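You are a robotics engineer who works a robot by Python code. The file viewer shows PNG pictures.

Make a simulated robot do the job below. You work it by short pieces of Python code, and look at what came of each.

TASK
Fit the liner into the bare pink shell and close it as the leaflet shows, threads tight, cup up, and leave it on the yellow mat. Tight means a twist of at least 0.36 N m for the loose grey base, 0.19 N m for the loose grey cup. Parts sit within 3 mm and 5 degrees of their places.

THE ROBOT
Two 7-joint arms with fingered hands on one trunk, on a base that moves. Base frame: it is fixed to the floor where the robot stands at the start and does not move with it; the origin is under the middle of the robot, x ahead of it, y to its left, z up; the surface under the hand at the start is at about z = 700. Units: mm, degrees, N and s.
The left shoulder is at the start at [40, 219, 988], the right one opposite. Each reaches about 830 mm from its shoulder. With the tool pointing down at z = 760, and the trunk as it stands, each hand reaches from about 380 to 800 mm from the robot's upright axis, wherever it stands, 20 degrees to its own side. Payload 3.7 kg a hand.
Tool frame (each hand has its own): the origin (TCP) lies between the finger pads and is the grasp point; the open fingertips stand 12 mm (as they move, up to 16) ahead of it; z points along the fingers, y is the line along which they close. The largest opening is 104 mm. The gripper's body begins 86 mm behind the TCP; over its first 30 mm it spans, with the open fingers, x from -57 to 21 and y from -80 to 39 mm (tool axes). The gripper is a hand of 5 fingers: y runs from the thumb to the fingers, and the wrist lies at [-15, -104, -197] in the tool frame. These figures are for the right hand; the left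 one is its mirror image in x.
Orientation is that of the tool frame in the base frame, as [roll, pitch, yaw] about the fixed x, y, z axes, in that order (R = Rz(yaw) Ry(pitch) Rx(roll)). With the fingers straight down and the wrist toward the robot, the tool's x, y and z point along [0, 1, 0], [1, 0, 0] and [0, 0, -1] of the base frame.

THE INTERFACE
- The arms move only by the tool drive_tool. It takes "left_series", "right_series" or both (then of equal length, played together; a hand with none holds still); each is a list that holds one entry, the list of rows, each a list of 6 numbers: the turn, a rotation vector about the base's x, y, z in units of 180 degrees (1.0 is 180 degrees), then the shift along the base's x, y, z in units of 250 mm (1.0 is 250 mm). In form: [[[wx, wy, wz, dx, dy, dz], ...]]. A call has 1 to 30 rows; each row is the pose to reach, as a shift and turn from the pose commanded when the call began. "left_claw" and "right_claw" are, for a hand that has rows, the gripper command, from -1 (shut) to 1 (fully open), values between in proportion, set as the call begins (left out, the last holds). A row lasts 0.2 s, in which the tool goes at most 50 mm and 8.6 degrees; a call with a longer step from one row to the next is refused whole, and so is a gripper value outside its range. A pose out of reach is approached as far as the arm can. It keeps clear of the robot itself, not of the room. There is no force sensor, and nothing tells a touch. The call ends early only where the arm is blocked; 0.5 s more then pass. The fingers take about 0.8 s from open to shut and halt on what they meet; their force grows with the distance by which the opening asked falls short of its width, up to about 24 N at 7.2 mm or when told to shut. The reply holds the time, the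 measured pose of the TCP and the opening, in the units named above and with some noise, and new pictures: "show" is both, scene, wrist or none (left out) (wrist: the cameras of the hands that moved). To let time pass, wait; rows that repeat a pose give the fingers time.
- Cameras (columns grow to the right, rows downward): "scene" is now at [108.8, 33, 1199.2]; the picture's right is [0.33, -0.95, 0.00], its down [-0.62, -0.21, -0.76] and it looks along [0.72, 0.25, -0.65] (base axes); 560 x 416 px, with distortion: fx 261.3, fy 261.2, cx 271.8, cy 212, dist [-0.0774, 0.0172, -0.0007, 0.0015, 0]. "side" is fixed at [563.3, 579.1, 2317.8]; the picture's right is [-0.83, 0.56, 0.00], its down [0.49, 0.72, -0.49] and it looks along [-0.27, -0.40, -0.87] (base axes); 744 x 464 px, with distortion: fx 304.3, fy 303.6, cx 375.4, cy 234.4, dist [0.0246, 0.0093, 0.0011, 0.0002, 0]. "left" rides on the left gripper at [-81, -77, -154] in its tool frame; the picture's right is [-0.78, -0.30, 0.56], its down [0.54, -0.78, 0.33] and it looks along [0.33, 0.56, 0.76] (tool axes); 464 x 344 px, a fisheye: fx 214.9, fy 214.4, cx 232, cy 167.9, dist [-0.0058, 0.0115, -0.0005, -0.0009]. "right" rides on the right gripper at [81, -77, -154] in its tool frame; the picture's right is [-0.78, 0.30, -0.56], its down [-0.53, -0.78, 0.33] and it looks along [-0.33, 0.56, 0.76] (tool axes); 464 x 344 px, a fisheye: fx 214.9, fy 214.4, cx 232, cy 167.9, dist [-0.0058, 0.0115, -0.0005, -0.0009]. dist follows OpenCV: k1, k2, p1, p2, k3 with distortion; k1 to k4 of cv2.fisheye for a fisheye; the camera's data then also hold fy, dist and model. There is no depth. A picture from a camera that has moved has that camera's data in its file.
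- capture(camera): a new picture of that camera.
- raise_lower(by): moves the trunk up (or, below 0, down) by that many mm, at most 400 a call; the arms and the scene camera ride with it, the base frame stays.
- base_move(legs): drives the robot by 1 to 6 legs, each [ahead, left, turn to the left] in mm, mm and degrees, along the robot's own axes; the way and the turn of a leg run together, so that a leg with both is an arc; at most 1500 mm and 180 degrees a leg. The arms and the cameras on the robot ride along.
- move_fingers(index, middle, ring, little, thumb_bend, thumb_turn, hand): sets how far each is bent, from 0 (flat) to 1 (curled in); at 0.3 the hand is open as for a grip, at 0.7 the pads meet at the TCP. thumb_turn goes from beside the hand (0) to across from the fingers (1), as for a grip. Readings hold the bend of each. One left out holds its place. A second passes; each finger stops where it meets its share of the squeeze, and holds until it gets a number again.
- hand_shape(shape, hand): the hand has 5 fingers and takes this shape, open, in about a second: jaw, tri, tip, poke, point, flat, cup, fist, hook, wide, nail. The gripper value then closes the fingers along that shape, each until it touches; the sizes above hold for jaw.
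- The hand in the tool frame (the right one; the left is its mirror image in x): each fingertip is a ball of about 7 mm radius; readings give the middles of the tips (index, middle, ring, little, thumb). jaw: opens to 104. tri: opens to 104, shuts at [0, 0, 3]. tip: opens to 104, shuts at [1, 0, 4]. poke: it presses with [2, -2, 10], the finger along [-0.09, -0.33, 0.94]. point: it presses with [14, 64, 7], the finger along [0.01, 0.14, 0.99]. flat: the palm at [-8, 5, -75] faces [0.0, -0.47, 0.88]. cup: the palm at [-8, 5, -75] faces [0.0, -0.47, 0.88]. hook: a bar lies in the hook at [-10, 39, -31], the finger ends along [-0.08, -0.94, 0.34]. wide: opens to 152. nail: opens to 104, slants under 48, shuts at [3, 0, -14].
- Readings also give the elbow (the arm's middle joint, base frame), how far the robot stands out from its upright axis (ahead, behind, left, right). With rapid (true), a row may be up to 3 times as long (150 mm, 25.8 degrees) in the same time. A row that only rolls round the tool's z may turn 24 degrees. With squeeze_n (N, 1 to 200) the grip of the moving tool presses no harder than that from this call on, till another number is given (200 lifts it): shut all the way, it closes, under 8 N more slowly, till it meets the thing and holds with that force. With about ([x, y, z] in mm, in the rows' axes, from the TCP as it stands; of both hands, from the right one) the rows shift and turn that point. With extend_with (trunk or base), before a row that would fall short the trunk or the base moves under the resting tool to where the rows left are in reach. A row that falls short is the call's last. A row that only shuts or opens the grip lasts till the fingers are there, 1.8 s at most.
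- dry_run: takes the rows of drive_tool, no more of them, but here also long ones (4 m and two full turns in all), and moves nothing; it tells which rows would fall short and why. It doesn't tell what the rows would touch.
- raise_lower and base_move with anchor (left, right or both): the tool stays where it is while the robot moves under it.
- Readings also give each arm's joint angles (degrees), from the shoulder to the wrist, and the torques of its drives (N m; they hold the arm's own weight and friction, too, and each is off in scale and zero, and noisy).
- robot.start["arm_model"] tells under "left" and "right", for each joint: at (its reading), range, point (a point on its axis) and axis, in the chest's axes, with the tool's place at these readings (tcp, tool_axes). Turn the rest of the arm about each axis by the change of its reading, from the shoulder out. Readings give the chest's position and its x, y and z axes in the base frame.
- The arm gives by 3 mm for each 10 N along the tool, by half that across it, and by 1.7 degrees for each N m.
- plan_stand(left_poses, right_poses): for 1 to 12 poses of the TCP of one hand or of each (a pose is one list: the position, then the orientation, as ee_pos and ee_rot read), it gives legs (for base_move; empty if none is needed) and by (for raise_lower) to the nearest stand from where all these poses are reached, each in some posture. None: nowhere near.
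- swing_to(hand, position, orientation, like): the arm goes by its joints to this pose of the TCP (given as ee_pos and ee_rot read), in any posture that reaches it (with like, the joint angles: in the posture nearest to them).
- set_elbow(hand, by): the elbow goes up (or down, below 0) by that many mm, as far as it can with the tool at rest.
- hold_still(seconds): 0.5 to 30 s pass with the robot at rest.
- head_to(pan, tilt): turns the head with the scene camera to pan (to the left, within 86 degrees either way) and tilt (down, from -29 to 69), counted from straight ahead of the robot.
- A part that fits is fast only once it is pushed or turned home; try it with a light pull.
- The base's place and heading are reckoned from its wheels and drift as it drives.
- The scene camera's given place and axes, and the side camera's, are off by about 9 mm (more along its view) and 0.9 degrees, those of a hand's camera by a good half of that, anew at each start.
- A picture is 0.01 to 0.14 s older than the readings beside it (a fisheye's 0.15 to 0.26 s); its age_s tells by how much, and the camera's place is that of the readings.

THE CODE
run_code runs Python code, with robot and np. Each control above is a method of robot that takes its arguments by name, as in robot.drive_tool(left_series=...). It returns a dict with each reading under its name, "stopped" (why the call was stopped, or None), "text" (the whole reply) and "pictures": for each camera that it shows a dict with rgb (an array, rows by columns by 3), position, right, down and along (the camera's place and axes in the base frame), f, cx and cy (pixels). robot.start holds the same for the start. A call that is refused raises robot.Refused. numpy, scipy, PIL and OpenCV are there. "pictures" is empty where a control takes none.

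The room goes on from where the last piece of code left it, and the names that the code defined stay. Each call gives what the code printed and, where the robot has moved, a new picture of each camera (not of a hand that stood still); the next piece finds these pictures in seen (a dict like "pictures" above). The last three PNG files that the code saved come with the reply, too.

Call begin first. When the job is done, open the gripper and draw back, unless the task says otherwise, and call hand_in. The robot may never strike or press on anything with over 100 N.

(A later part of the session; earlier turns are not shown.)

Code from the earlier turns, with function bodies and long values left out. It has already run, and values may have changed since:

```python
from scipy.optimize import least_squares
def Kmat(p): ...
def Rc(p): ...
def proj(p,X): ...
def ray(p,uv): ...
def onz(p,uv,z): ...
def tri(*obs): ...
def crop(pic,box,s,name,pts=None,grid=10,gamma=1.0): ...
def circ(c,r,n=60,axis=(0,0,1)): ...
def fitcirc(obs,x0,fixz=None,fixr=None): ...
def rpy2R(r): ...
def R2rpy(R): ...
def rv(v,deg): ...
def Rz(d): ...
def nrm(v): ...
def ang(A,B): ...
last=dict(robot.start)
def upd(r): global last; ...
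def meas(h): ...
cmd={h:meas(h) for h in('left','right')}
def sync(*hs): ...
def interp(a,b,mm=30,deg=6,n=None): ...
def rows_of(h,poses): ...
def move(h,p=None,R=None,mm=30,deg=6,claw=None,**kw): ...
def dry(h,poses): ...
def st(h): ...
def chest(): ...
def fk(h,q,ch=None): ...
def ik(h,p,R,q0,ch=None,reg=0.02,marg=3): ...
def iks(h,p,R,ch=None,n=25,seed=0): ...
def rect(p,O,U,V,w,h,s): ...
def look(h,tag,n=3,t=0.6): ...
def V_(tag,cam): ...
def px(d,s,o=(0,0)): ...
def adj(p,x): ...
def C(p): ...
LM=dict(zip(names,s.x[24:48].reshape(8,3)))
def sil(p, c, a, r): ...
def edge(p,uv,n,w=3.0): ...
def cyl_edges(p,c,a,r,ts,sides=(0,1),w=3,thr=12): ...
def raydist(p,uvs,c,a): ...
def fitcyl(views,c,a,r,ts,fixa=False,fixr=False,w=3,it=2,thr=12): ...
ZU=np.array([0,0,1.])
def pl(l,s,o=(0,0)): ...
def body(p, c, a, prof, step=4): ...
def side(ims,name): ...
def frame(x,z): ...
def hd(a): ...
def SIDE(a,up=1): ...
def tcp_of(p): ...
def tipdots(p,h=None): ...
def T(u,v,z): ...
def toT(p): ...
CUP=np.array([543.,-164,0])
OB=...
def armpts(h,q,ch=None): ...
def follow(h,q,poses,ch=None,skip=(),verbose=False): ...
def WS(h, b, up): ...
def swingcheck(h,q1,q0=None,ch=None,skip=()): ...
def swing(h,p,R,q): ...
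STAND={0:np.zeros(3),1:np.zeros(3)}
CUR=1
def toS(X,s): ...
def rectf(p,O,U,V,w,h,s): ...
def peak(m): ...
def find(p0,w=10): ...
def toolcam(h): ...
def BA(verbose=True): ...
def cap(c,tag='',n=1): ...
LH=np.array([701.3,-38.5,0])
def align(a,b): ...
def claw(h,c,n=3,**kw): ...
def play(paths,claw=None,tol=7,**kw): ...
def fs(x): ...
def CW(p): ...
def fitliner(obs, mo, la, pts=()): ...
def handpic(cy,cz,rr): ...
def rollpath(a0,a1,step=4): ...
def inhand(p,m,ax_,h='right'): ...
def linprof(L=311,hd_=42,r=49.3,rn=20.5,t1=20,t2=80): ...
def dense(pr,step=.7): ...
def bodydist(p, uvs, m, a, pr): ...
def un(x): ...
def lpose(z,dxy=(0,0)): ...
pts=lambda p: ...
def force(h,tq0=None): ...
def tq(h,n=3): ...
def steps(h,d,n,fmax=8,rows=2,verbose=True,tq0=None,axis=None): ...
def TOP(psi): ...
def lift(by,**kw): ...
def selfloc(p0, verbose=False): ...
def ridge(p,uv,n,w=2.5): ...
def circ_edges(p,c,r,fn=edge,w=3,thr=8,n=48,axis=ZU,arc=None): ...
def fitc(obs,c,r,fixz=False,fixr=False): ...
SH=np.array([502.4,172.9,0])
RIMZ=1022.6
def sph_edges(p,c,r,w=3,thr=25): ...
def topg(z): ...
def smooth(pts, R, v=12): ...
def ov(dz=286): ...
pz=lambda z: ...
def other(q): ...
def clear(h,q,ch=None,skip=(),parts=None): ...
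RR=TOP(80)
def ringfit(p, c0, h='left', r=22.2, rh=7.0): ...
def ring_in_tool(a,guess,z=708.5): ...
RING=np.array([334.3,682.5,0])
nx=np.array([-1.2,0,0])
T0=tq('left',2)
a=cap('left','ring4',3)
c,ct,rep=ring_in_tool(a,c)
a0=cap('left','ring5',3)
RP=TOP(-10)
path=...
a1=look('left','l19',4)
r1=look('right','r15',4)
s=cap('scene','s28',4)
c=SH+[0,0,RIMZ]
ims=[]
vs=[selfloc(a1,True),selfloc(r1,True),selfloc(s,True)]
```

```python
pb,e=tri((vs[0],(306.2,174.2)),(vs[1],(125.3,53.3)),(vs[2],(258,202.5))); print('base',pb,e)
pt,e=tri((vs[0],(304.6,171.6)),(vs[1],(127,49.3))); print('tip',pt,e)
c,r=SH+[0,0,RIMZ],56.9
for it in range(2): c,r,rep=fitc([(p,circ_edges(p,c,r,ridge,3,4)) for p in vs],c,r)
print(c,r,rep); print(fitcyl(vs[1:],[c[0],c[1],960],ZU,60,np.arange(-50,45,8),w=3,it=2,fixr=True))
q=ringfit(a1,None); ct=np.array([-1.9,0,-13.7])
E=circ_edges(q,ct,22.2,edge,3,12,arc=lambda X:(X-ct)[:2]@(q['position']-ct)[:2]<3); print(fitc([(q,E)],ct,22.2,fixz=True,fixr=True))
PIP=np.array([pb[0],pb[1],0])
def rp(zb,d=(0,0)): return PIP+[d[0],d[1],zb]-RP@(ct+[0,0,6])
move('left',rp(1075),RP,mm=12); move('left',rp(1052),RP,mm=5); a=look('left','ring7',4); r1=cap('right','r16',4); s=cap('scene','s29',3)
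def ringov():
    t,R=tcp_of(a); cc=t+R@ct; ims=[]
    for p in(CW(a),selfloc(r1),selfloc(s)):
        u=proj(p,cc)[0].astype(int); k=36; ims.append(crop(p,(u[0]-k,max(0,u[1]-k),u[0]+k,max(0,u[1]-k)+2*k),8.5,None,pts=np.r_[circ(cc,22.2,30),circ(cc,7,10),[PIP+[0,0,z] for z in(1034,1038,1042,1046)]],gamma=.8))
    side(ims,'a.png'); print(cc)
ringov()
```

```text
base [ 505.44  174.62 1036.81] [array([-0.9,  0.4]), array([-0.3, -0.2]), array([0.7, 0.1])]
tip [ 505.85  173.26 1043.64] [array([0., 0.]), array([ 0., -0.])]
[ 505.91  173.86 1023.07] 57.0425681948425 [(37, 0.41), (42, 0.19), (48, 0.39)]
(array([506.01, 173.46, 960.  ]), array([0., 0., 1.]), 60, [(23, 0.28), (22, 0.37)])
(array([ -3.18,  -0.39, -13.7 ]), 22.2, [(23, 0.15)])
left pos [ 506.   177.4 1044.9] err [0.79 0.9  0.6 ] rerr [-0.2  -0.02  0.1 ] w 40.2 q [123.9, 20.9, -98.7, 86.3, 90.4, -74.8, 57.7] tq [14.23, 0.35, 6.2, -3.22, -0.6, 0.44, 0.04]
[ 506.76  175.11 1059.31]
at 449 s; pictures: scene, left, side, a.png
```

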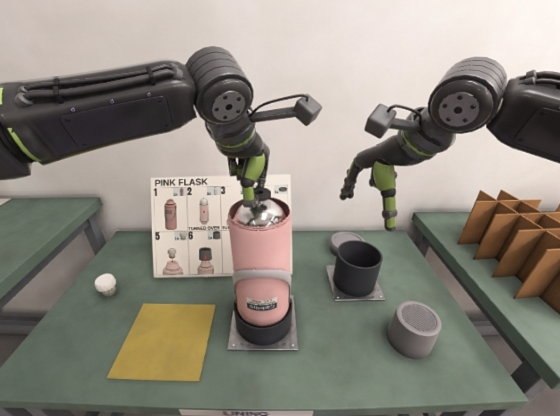

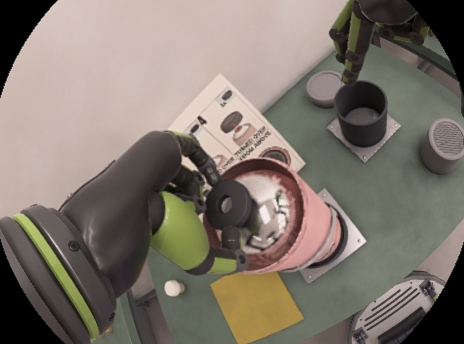

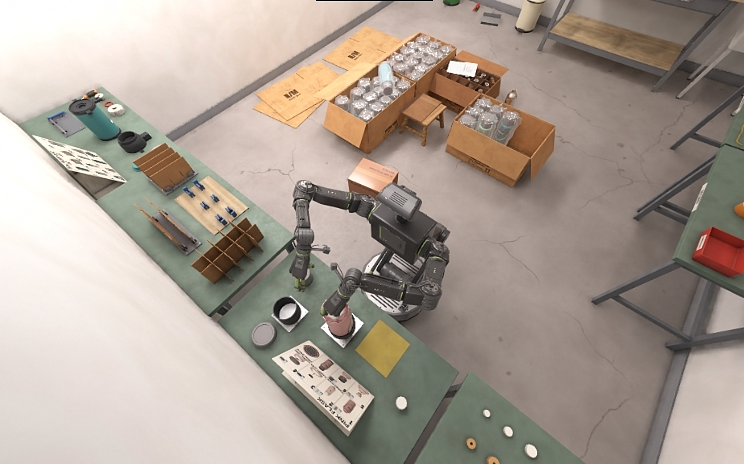

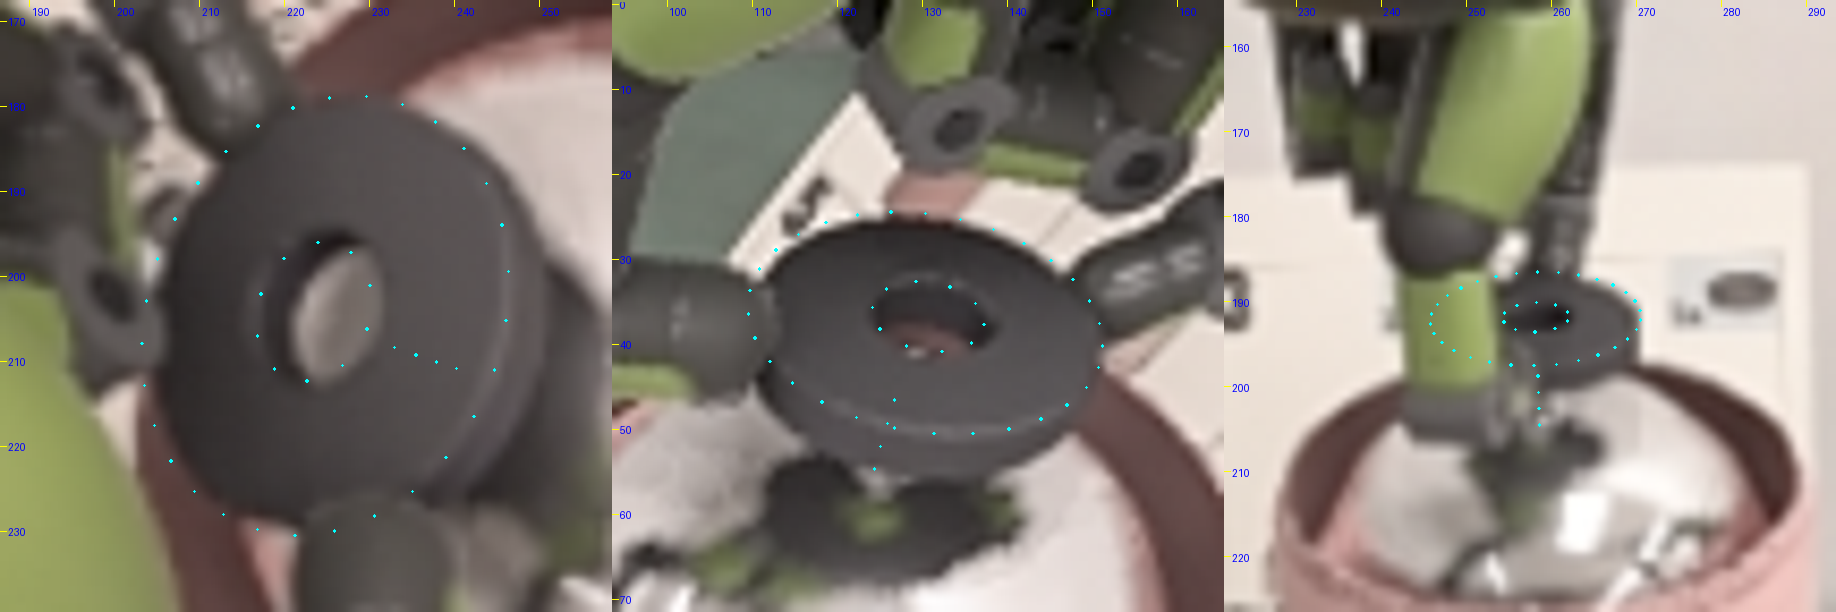

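```python
SH=np.array([505.9,173.7,0]); RIMZ=1023.
move('left',rp(1046,(-.8,0)),RP,mm=3); T0=tq('left',2)
steps('left',[0,0,-1.3],11,fmax=2.6,tq0=T0)
a=cap('left','ring8',4); r1=cap('right','r17',4); s=cap('scene','s30',3); ringov()
```

```text
[ 504.4  176.5 1037. ] err [ 0.5  0.3 -0.5] F [-1.4  0.2  0.1] M [-0.03 -0.21  0.02] w 40.2
[ 504.4  176.5 1035.7] err [0.2 0.2 0. ] F [ 2.7 -1.9  1.7] M [0.42 0.82 0.16] w 40.2
[ 504.4  176.5 1034.4] err [-0.2  0.1 -1.5] F [ 2.8 -1.7  1.8] M [0.38 0.88 0.15] w 40.2
[ 504.4  176.5 1033.1] err [ 0.4 -0.1  0.1] F [ 2.2 -1.7  1.5] M [0.37 0.72 0.15] w 40.2
[ 504.4  176.5 1031.8] err [1.5 1.2 0.1] F [-0.8  0.4 -0.7] M [-0.09 -0.38 -0.01] w 40.2
[ 504.4  176.5 1030.5] err [ 0.7 -0.   0.1] F [ 2.3 -1.8  1.5] M [0.36 0.72 0.13] w 40.2
[ 504.4  176.5 1029.2] err [1.2 0.6 0.8] F [-1.1  0.7  0.9] M [-0.14 -0.03 -0.13] w 40.2
[ 504.4  176.5 1027.9] err [0.4 0.5 1.5] F [-0.8  0.4  1.9] M [-0.08 -0.26 -0.01] w 40.3
[ 504.4  176.5 1026.6] err [-0.  -1.   0.1] F [ 2.5 -0.8  5. ] M [0.28 0.71 0.11] w 40.4
[ 504.62  173.31 1042.57]
at 462 s; pictures: scene, left, side, a.png
```

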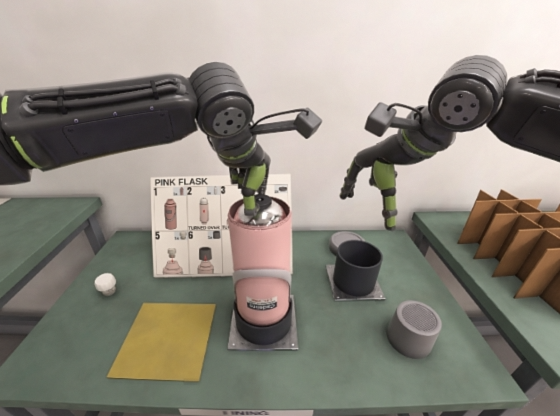

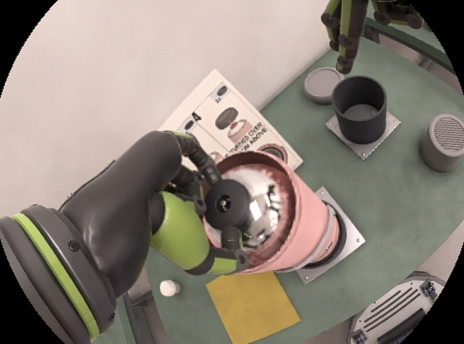

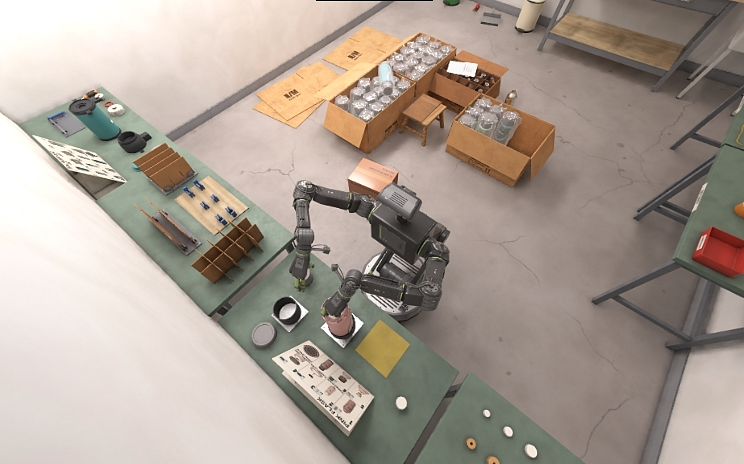

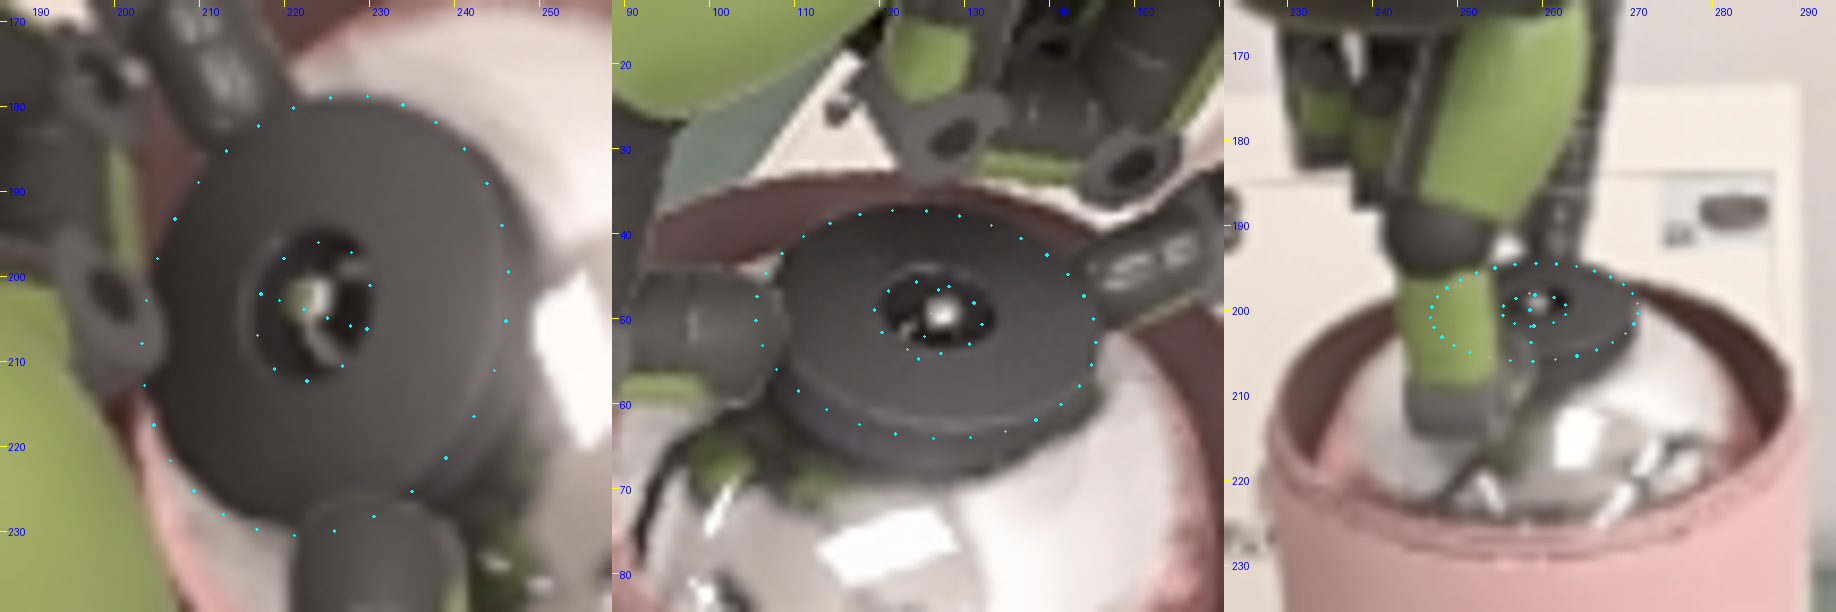

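```python
steps('left',[0,0,-1],2,fmax=9,tq0=T0)
move('left',cmd['left'][0]+[0,0,3.2],mm=2)
claw('left',51/52-1,n=4,squeeze_n=200)
move('left',cmd['left'][0]+[0,0,30],mm=5); move('left',SH+T(0,90,1085),RP,mm=15)
a=look('left','ring9',4); r1=cap('right','r18',4); s=cap('scene','s31',3)
cc=np.array([505.5,173.8,1042.5]); ims=[]
for p in(selfloc(a),selfloc(r1),selfloc(s)):
    u=proj(p,cc)[0].astype(int); k=40; ims.append(crop(p,(u[0]-k,max(0,u[1]-k),u[0]+k,max(0,u[1]-k)+2*k),7.5,None,pts=np.r_[circ(cc,22.2,30),circ(SH+[0,0,RIMZ],56.9,40)],gamma=.8))
side(ims,'a.png')
```

```text
[ 504.4  176.5 1025.6] err [ 0.1 -0.8  1. ] F [ 3.  -1.2  6.1] M [0.38 0.93 0.15] w 40.4
[ 504.4  176.5 1024.6] err [0.5 1.  3. ] F [ 2.5 -1.   6.5] M [0.22 0.51 0.11] w 40.4
left w 51.6 tips [[-1.0, 33.1, -11.2], [8.9, -3.7, -46.4], [25.0, -6.2, -55.6], [36.2, -8.5, -62.4], [0.1, -33.2, -11.7]] bend [0.57, 0.93, 0.95, 0.96, 0.38, 1.0]
left pos [ 479.7  260.8 1085.4] err [0.11 1.03 0.4 ] rerr [-0.1  -0.01  0.  ] w 51.6 q [128.0, 32.3, -98.3, 87.4, 94.8, -77.6, 46.7] tq [13.1, -1.45, 5.99, -3.16, -0.54, 0.56, 0.02]
at 474 s; pictures: scene, left, side, a.png
```

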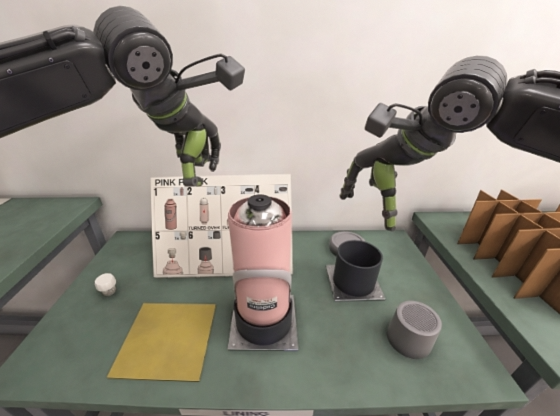

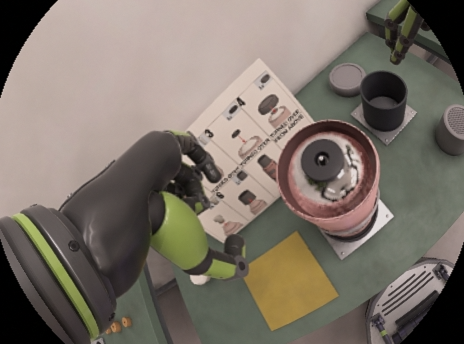

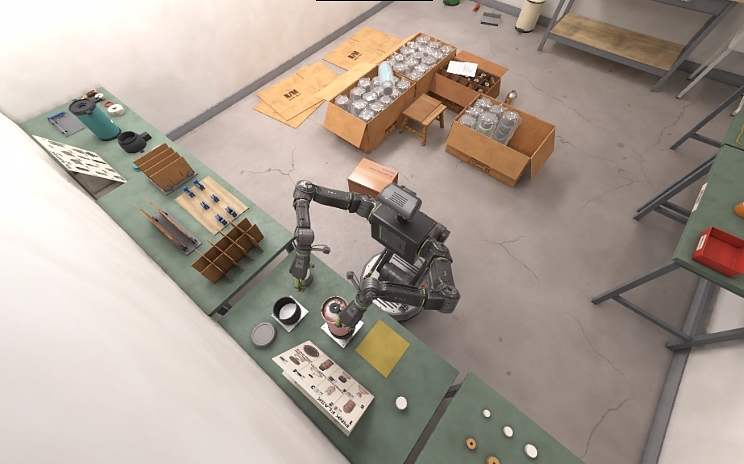

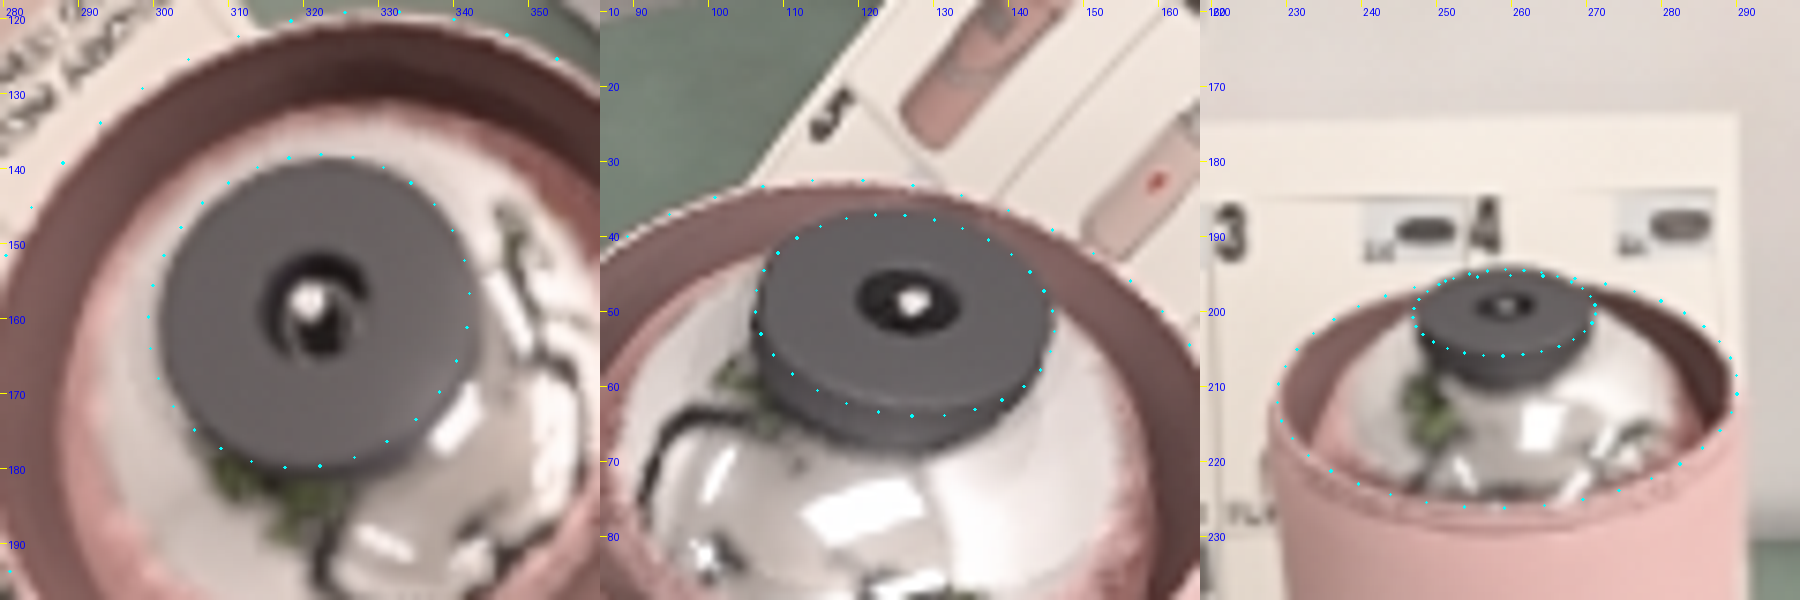

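```python
move('left',T(400,380,1100),RP,mm=35); upd(robot.hand_shape(shape='wide',hand='left')); claw('left',0,n=3)
move('right',T(450,-250,1000),TOP(-20),mm=30); upd(robot.hand_shape(shape='wide',hand='right')); claw('right',138/76-1,n=3)
vs=[selfloc(V_(*k)) for k in[('r11','right'),('r12','right'),('r14','right'),('r15','right'),('l19','left'),('ring8','left'),('s28','scene')]]
c,r=np.array([848.,-6,737]),57.
arcf=lambda p,c: (lambda X:(X-c)[:2]@(p['position']-c)[:2]<0)
for it in range(3): c,r,rep=fitc([(p,circ_edges(p,c,r,edge,3,25,arc=arcf(p,c))) for p in vs],c,r); 
print(c,r,rep,toT(c)); LID=c*[1,1,0]
c0,C0=chest(); ch=(c0+T(130,0,-40),C0); R=TOP(-35); OB['lid']=(LID,60,738)
path=interp((cmd['right'][0]+T(130,0,-40),cmd['right'][1]),(LID+[0,0,860],R))+interp((LID+[0,0,860],R),(LID+[0,0,722],R))
q1,mm,cl,Q=follow('right',last['right_joint angles'],path,ch,skip=('lid','table')); print(Q[-1].round(),mm,cl)
side([crop(p,tuple((proj(p,c)[0].astype(int)[[0,1,0,1]]+[-28,-28,28,28])),8,None,pts=np.r_[circ(c,r,30),circ(LID+[0,0,702.5],60,30)]) for p in(vs[1],vs[3],vs[5],vs[6])],'a.png')
```

```text
left w 73.9 tips [[-6.7, 45.6, 4.3], [10.8, 45.8, 3.8], [28.5, 45.5, 0.3], [42.5, 45.8, -13.8], [-0.1, -45.2, 3.1]] bend [0.41, 0.41, 0.41, 0.41, 0.41, 0.99]
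right w 138.4 tips [[6.1, 74.6, -7.7], [-11.8, 76.4, -6.2], [-27.0, 77.1, -10.5], [-43.6, 71.1, -30.1], [0.3, -76.8, -8.7]] bend [0.2, 0.21, 0.18, 0.1, 0.0, 1.0]
[860.32  -9.82 735.96] 50.679779930258505 [(8, 0.29), (23, 0.62), (22, 1.25), (16, 1.0), (22, 0.24), (24, 0.52), (22, 2.49)] [ 819.86 -260.92  735.96]
[  94.   22. -119.   54.   71.  -58.   79.] 28.19181887352069 (20, 'hand', 'lholder')
at 487 s; pictures: scene, right, left, side, a.png
```

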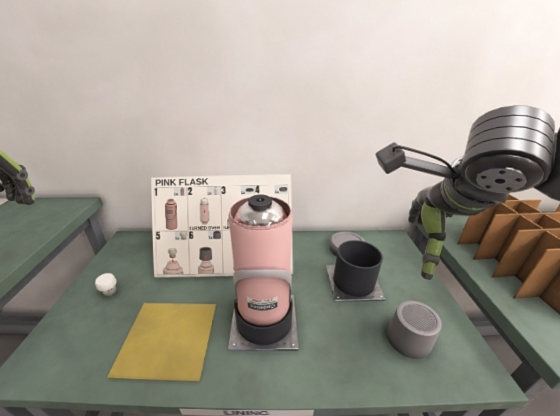

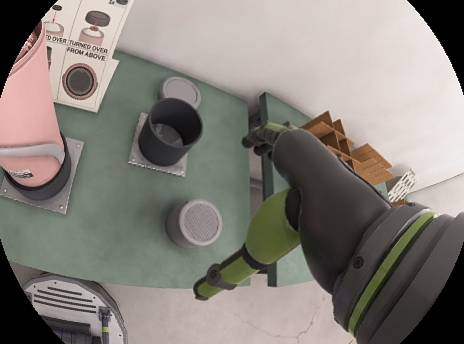

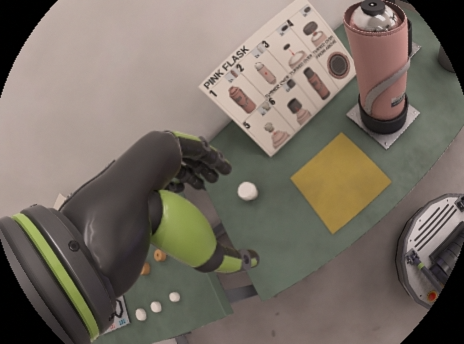

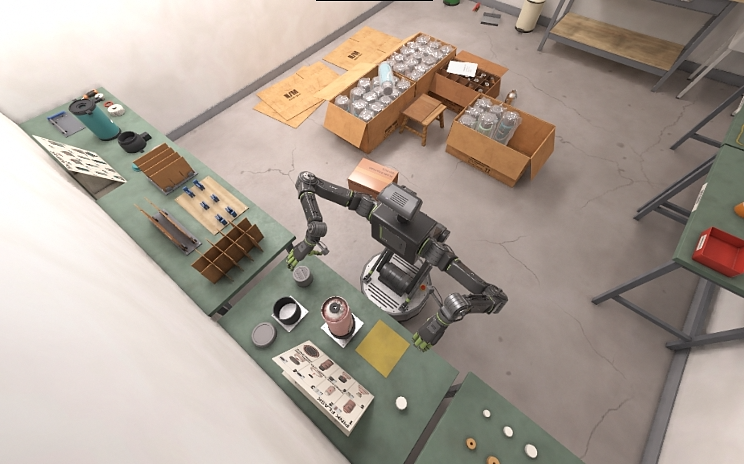

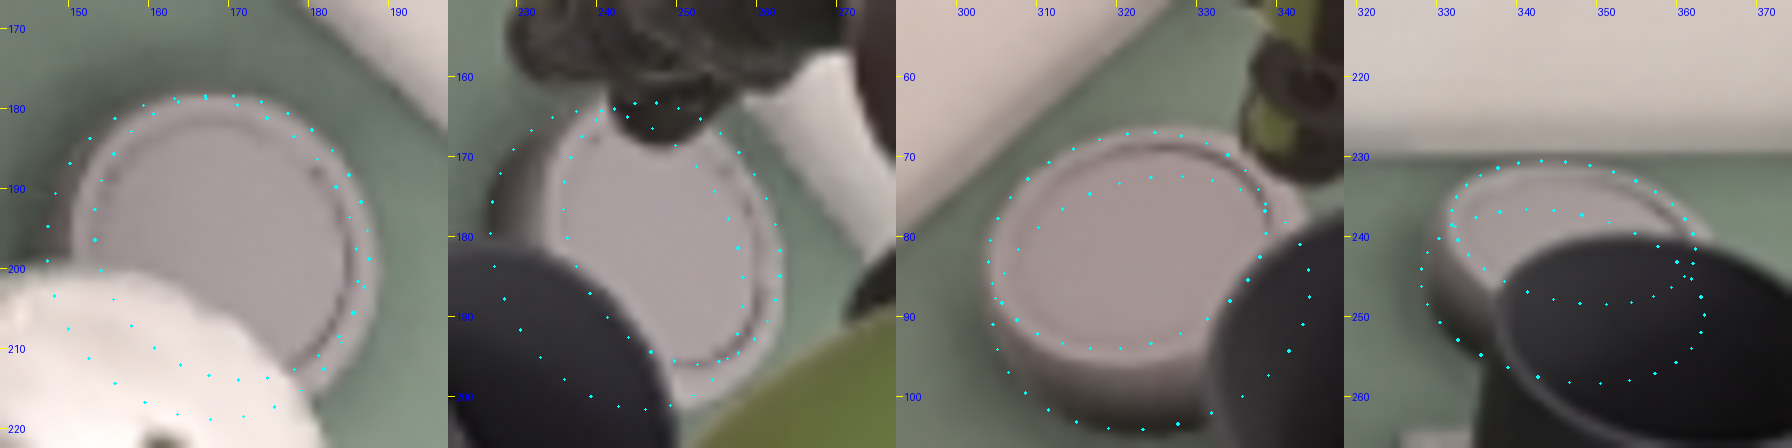

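```python
WORLD=dict(SH=SH,LH=LH,LID=LID,CUP=CUP+[0,-5,0],STOP=np.array([455.3,624.7,0]))
def drive(legs):
    global CUR
    b0=np.array(last['robot x, y, heading']); r=upd(robot.base_move(legs=legs)); upd(robot.hold_still(seconds=.8)); b1=np.array(last['robot x, y, heading'])
    print([l for l in r['text'].split('\n') if not any(l.startswith(k) for k in('time','left_','right_','trunk tr','chest','head pan'))])
    Rr=Rz(b1[2]-b0[2])
    for h in cmd: cmd[h]=(Rr@(cmd[h][0]-[b0[0],b0[1],0])+[b1[0],b1[1],0],Rr@cmd[h][1]); st(h)
    STAND[max(STAND)+1]=STAND[CUR].copy(); CUR=max(STAND)
def reloc(views,old):
    for it in range(2):
        O=[(C(p),find(p,14 if it==0 else 8)) for p in views]; O=[(p,o) for p,o in O if len(o)>2]
        s=least_squares(lambda x:np.r_[np.concatenate([((proj(adj(p,x[3+6*i:9+6*i]),toS([LM[k] for k in o],x[:3]))-np.array(list(o.values())))/.15).ravel() for i,(p,o) in enumerate(O)]),x[3:]/np.tile([.8,.8,.8,.07,.07,.07],len(O))],np.r_[STAND[CUR],np.zeros(6*len(O))],loss='soft_l1',f_scale=2)
        STAND[CUR]=s.x[:3]
    print('stand',STAND[CUR],'was',STAND[old],[len(o) for p,o in O])
    a,b=STAND[old],STAND[CUR]; o=np.array([500,100,0.])
    for k in('SH','LH','LID','CUP','STOP'): globals()[k]=Rz(b[2]-a[2])@(globals()[k]-o-[a[0],a[1],0])+o+[b[0],b[1],0]
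    OB.update(shell=(SH,62,OB['shell'][2]),lholder=(LH,60,815),cup=(CUP,50,784),lid=(LID,60,738),stop=(STOP,25,757))
STOP=WORLD['STOP']; CUP=WORLD['CUP']
old=CUR; drive([[135,0,0]]); lift(-40); upd(robot.head_to(pan=0,tilt=40))
move('right',T(720,-270,960),TOP(-10),mm=25); a1=look('right','r19',4); l=cap('left','l20',3); s=cap('scene','s32',3)
reloc([a1,l,s],old); crop(a1,(0,0,464,344),3,'a.png',grid=20)
```

```text
['robot x, y, heading: [128.7, 41.7, 16.5]', 'stands out: [536.0, 410.0, 586.0, 540.0]']
left pos [ 401.5  516.4 1099.2] err [-1.62 -6.84 -0.8 ] rerr [-0.09 -0.11  0.  ] w 74.4 q [138.0, 76.2, -92.7, 102.2, 99.7, -94.9, 19.1] tq [7.23, -8.26, 5.52, -1.74, -0.24, 0.77, 0.05]
right pos [631.9 -69.1 996.6] err [-3.23 -4.49 -3.4 ] rerr [ 0.11  0.09 -0.2 ] w 137.9 q [134.6, 55.4, -110.5, 118.7, 83.0, -86.5, 79.5] tq [10.29, -4.19, 5.12, -2.7, -0.85, -0.01, -0.06]
dz -38.0 [-232.0, 240.0]
left pos [ 403.9  516.6 1059.9] err [ 0.78 -6.64 -2.1 ] rerr [-0.09 -0.11  0.  ] w 74.4 q [137.2, 76.4, -91.9, 102.5, 99.5, -94.9, 19.2] tq [6.76, -8.17, 5.51, -1.67, -0.25, 0.77, 0.03]
right pos [632.4 -68.6 958.2] err [-2.73 -3.99 -3.8 ] rerr [ 0.21  0.09 -0.2 ] w 137.9 q [134.3, 55.4, -110.4, 118.9, 82.8, -86.5, 79.7] tq [10.17, -5.05, 5.16, -2.63, -0.86, -0.01, -0.06]
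OFF right [-5.78 -3.71 -5.  ] 0.173154668120851
right pos [761.6 -51.6 955.1] err [-5.88 -3.91 -4.9 ] rerr [-0.09 -0.11 -0.1 ] w 137.9 q [123.3, 46.5, -109.7, 89.3, 83.2, -71.8, 53.0] tq [13.9, -3.43, 5.85, -2.2, -0.67, 0.31, -0.05]
stand [ 0.87 -3.1  -0.31] was [ 0.05 -3.07 -0.28] [26, 18]
at 495 s; pictures: scene, right, left, side, a.png
```

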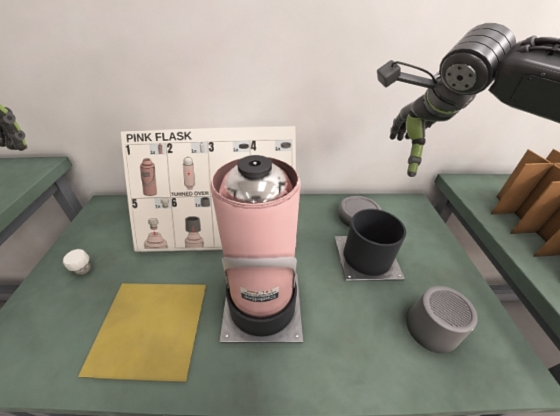

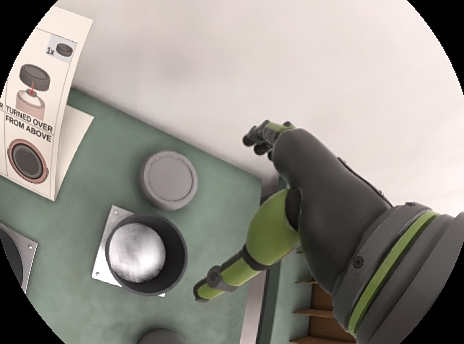

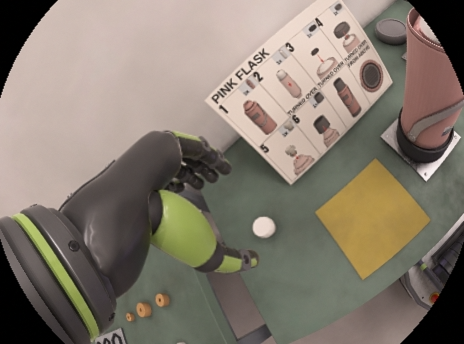

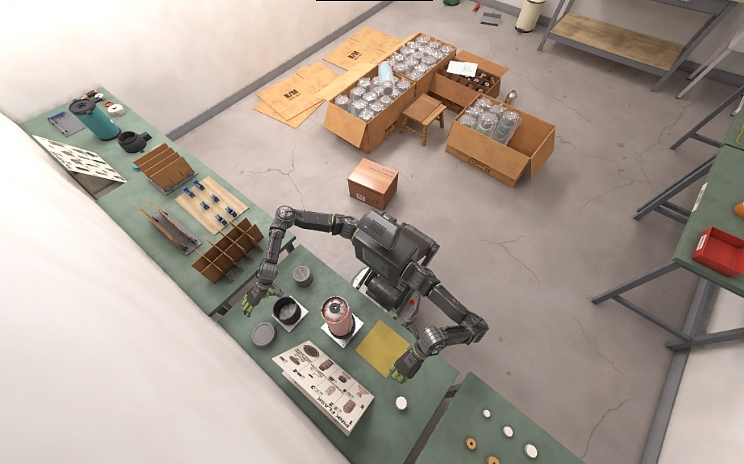

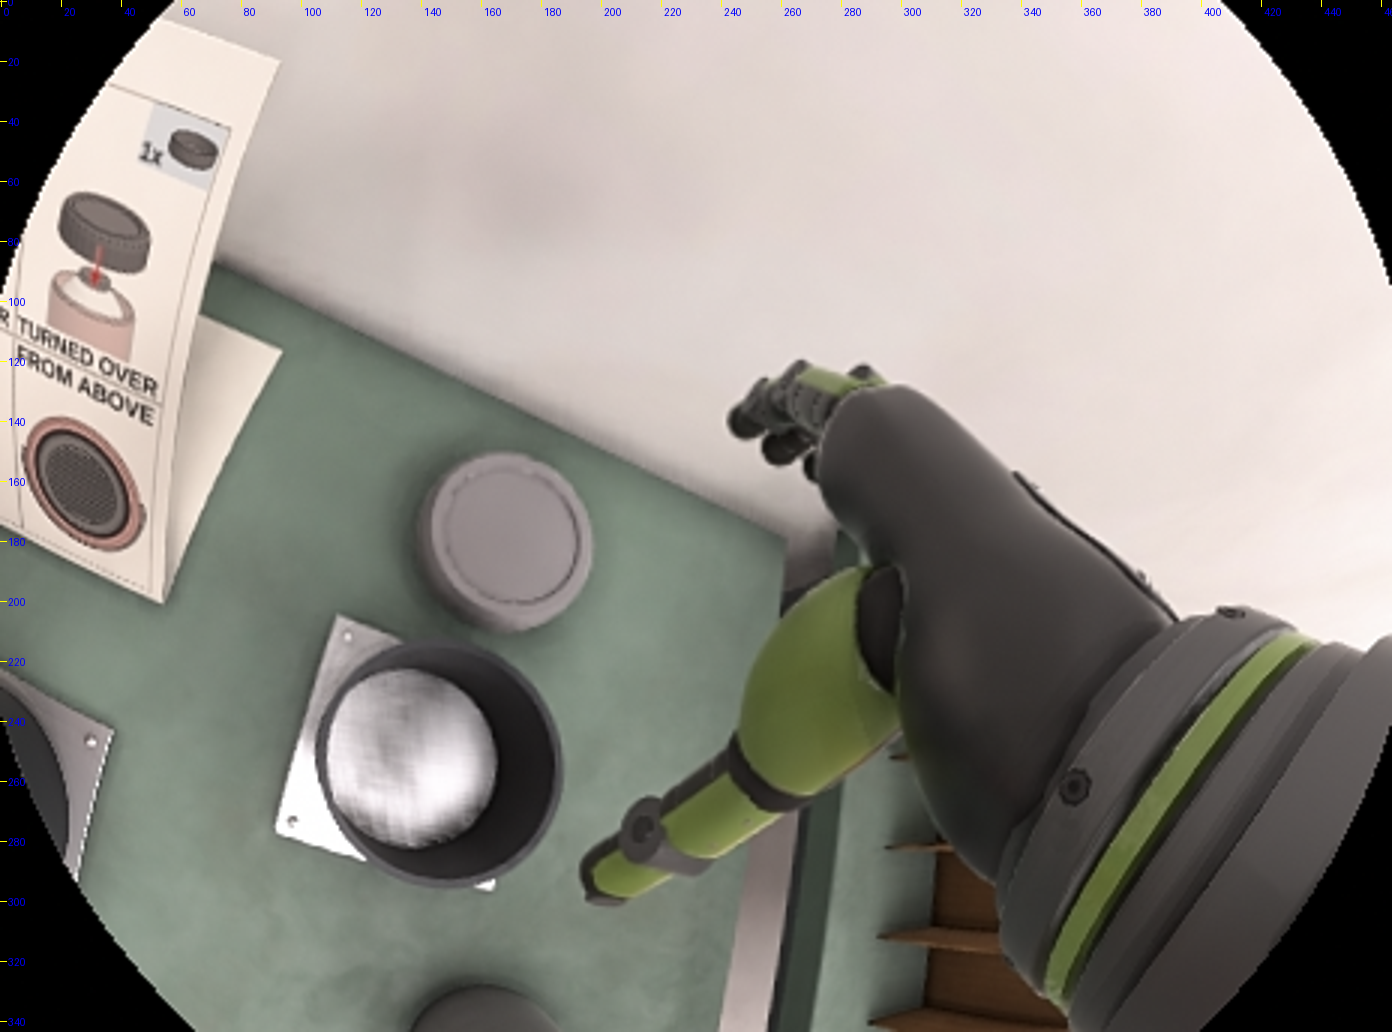

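```python
def fix(h,e): cmd[h]=(cmd[h][0]+np.array(e,float),cmd[h][1])
fix('right',[-4.7,-4,-4.5]); fix('left',[0,-6.7,-1.5])
R=TOP(-35); move('right',LID+[-5,0,860],R,mm=20); a2=look('right','r20',4)
vs=[CW(a1),CW(a2),selfloc(l)]
c,r=np.array([858.,-10,735]),56.
for it in range(3): c,r,rep=fitc([(p,circ_edges(p,c,r,edge,3,25,arc=arcf(p,c))) for p in vs],c,r)
print(c,r,rep,toT(c))
print(fitcyl([CW(a1),CW(a2),selfloc(l),selfloc(V_('l2','left')) if 0 else CW(V_('l2','left')),CW(V_('ring8','left')),CW(V_('r15','right'))],[c[0],c[1],718],ZU,60,np.arange(-10,11,3),fixa=True,w=3,it=2,thr=10))
side([crop(p,tuple((proj(p,c)[0].astype(int)[[0,1,0,1]]+np.array([-1,-1,1,1])*k)),300/k,None,pts=np.r_[circ(c,r,30),circ(c*[1,1,0]+[0,0,702.5],60,30)]) for p,k in zip(vs,(40,55,22))],'a.png')
```

```text
right pos [857.  -10.7 859.6] err [ 0.91 -0.69 -0.4 ] rerr [0.32 0.   0.  ] w 137.9 q [107.5, 25.5, -113.6, 59.6, 76.7, -70.5, 72.2] tq [18.33, -0.38, 4.3, -1.9, -0.8, 0.07, -0.05]
[856.98 -13.36 733.67] 57.07769171136412 [(24, 0.29), (23, 0.3), (19, 5.31)] [ 815.63 -263.33  733.67]
(array([851.41, -14.97, 718.  ]), array([0., 0., 1.]), np.float64(55.67778735949688), [(14, 0.31), (1, 4.16), (9, 2.4), (8, 2.1), (9, 1.25), (13, 0.3)])
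at 497 s; pictures: scene, right, side, a.png
```

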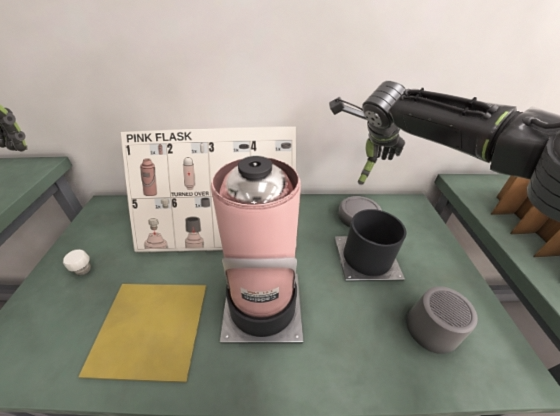

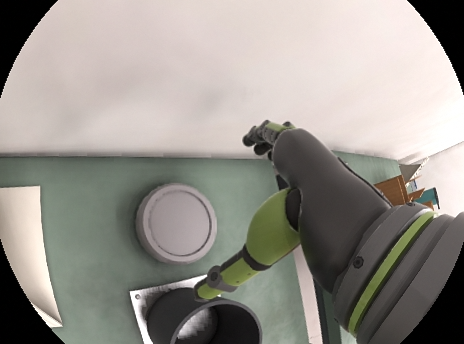

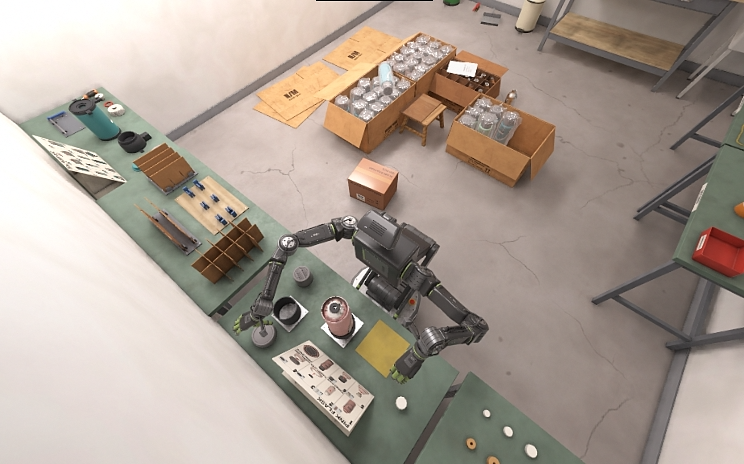

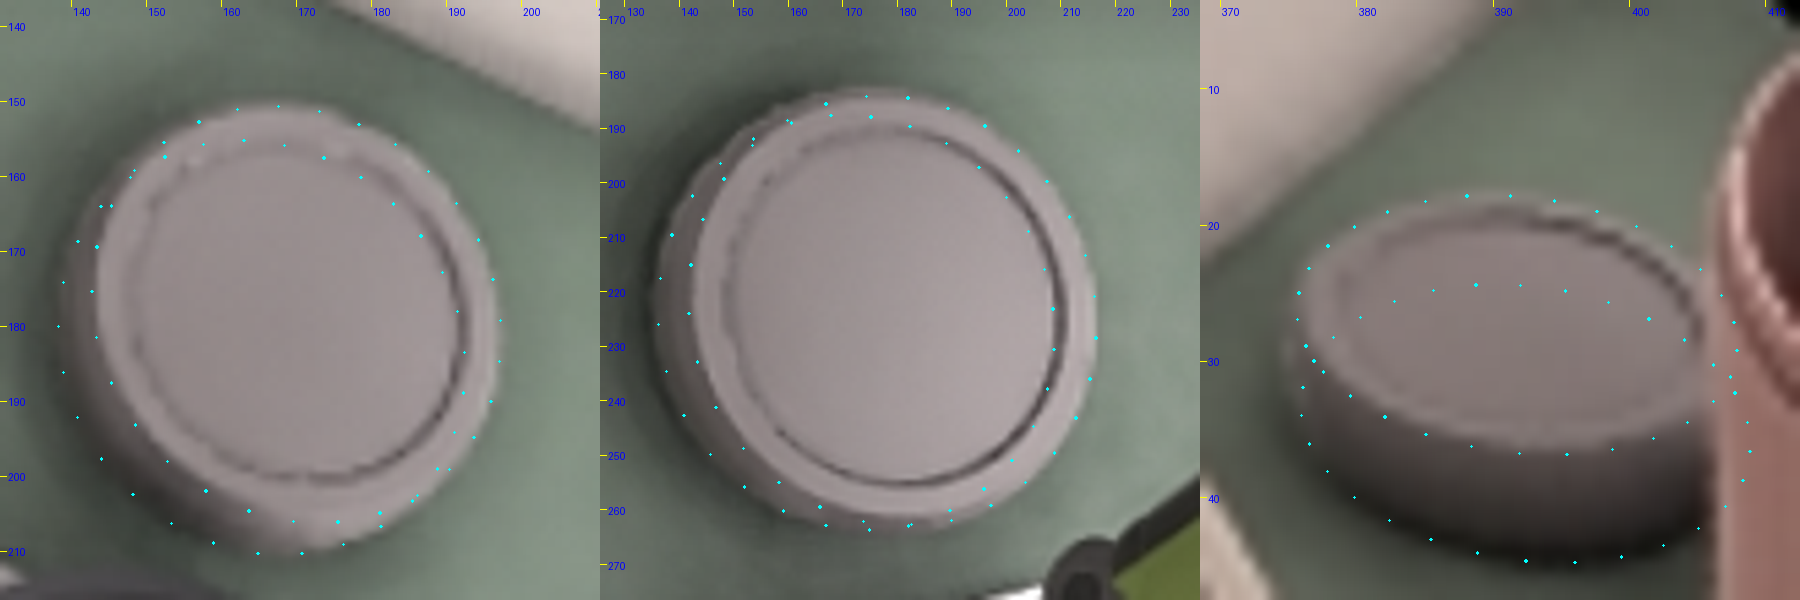

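```python
LID=np.array([856.2,-13.3,0]); lc=np.array([-3,-1.,0])
move('right',LID-R@lc+[0,0,770],R,mm=15); a=look('right','lid0',3)
def lidfit(p,c,r=57.):
    for it in range(2): c,_,rep=fitc([(p,circ_edges(p,c,r,edge,3,15,arc=arcf(p,c)))],c,r,fixz=True,fixr=True)
    return c,rep
c,rep=lidfit(CW(a),LID+[0,0,733.7]); t,Rt=tcp_of(a); ct=Rt.T@(c-t); print(c,ct,rep)
move('right',cmd['right'][0]+R@((ct-lc)*[1,1,0])*.7+[0,0,-35],R,mm=6); T0=tq('right',1)
steps('right',[0,0,-4.5],5,fmax=4,tq0=T0); a=look('right','lid1',3); print(last['right_fingertips'],clear('right',last['right_joint angles'],skip=('lid','table')))
p=CW(a); crop(p,(120,100,330,320),5,'a.png',pts=np.r_[circ(LID+[0,0,733.7],57,50),circ(LID+[0,0,702.5],61,50),tipdots(a)])
```

```text
right pos [860.3 -10.5 770.8] err [2.22 0.26 0.8 ] rerr [0.32 0.   0.  ] w 137.9 q [100.0, 24.9, -117.1, 59.5, 72.7, -62.9, 78.2] tq [18.54, 0.08, 4.22, -2.09, -0.76, 0.0, -0.06]
[858.59 -12.04 733.7 ] [-3.45 -0.05 37.43] [(16, 0.52)]
[858.6 -11.3 730.5] err [ 2.  -0.1  0.6] F [ 0.4 -0.4  0.7] M [0.17 0.25 0.11] w 137.9
[858.6 -11.3 726. ] err [ 2.7 -0.4  1.2] F [-1.7 -0.8  0.2] M [ 0.14 -0.29  0.07] w 137.9
[858.6 -11.3 721.5] err [ 2.2 -0.8  1.3] F [-2.4 -1.1  1. ] M [ 0.18 -0.39  0.06] w 137.9
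[858.6 -11.3 717. ] err [ 2.8 -0.5 -1.3] F [ 3.5  2.4 -0.1] M [-0.49  0.83 -0.3 ] w 137.9
[858.6 -11.3 712.5] err [ 2.4  0.1 -0.5] F [-1.7 -0.5  1.2] M [ 0.12 -0.06  0.07] w 137.9
right pos [861.1 -11.2 712.1] err [ 2.49  0.06 -0.4 ] rerr [0.35 0.1  0.  ] w 137.9 q [94.7, 23.2, -119.7, 56.8, 70.6, -57.7, 81.6] tq [18.52, -0.05, 3.88, -2.16, -0.74, -0.04, -0.03]
[[6.1, 74.6, -7.7], [-11.8, 76.4, -6.2], [-27.0, 77.1, -10.5], [-43.6, 71.1, -30.1], [0.3, -76.8, -8.7]] (15, 'hand', 'lholder')
at 506 s; pictures: scene, right, side, a.png
```

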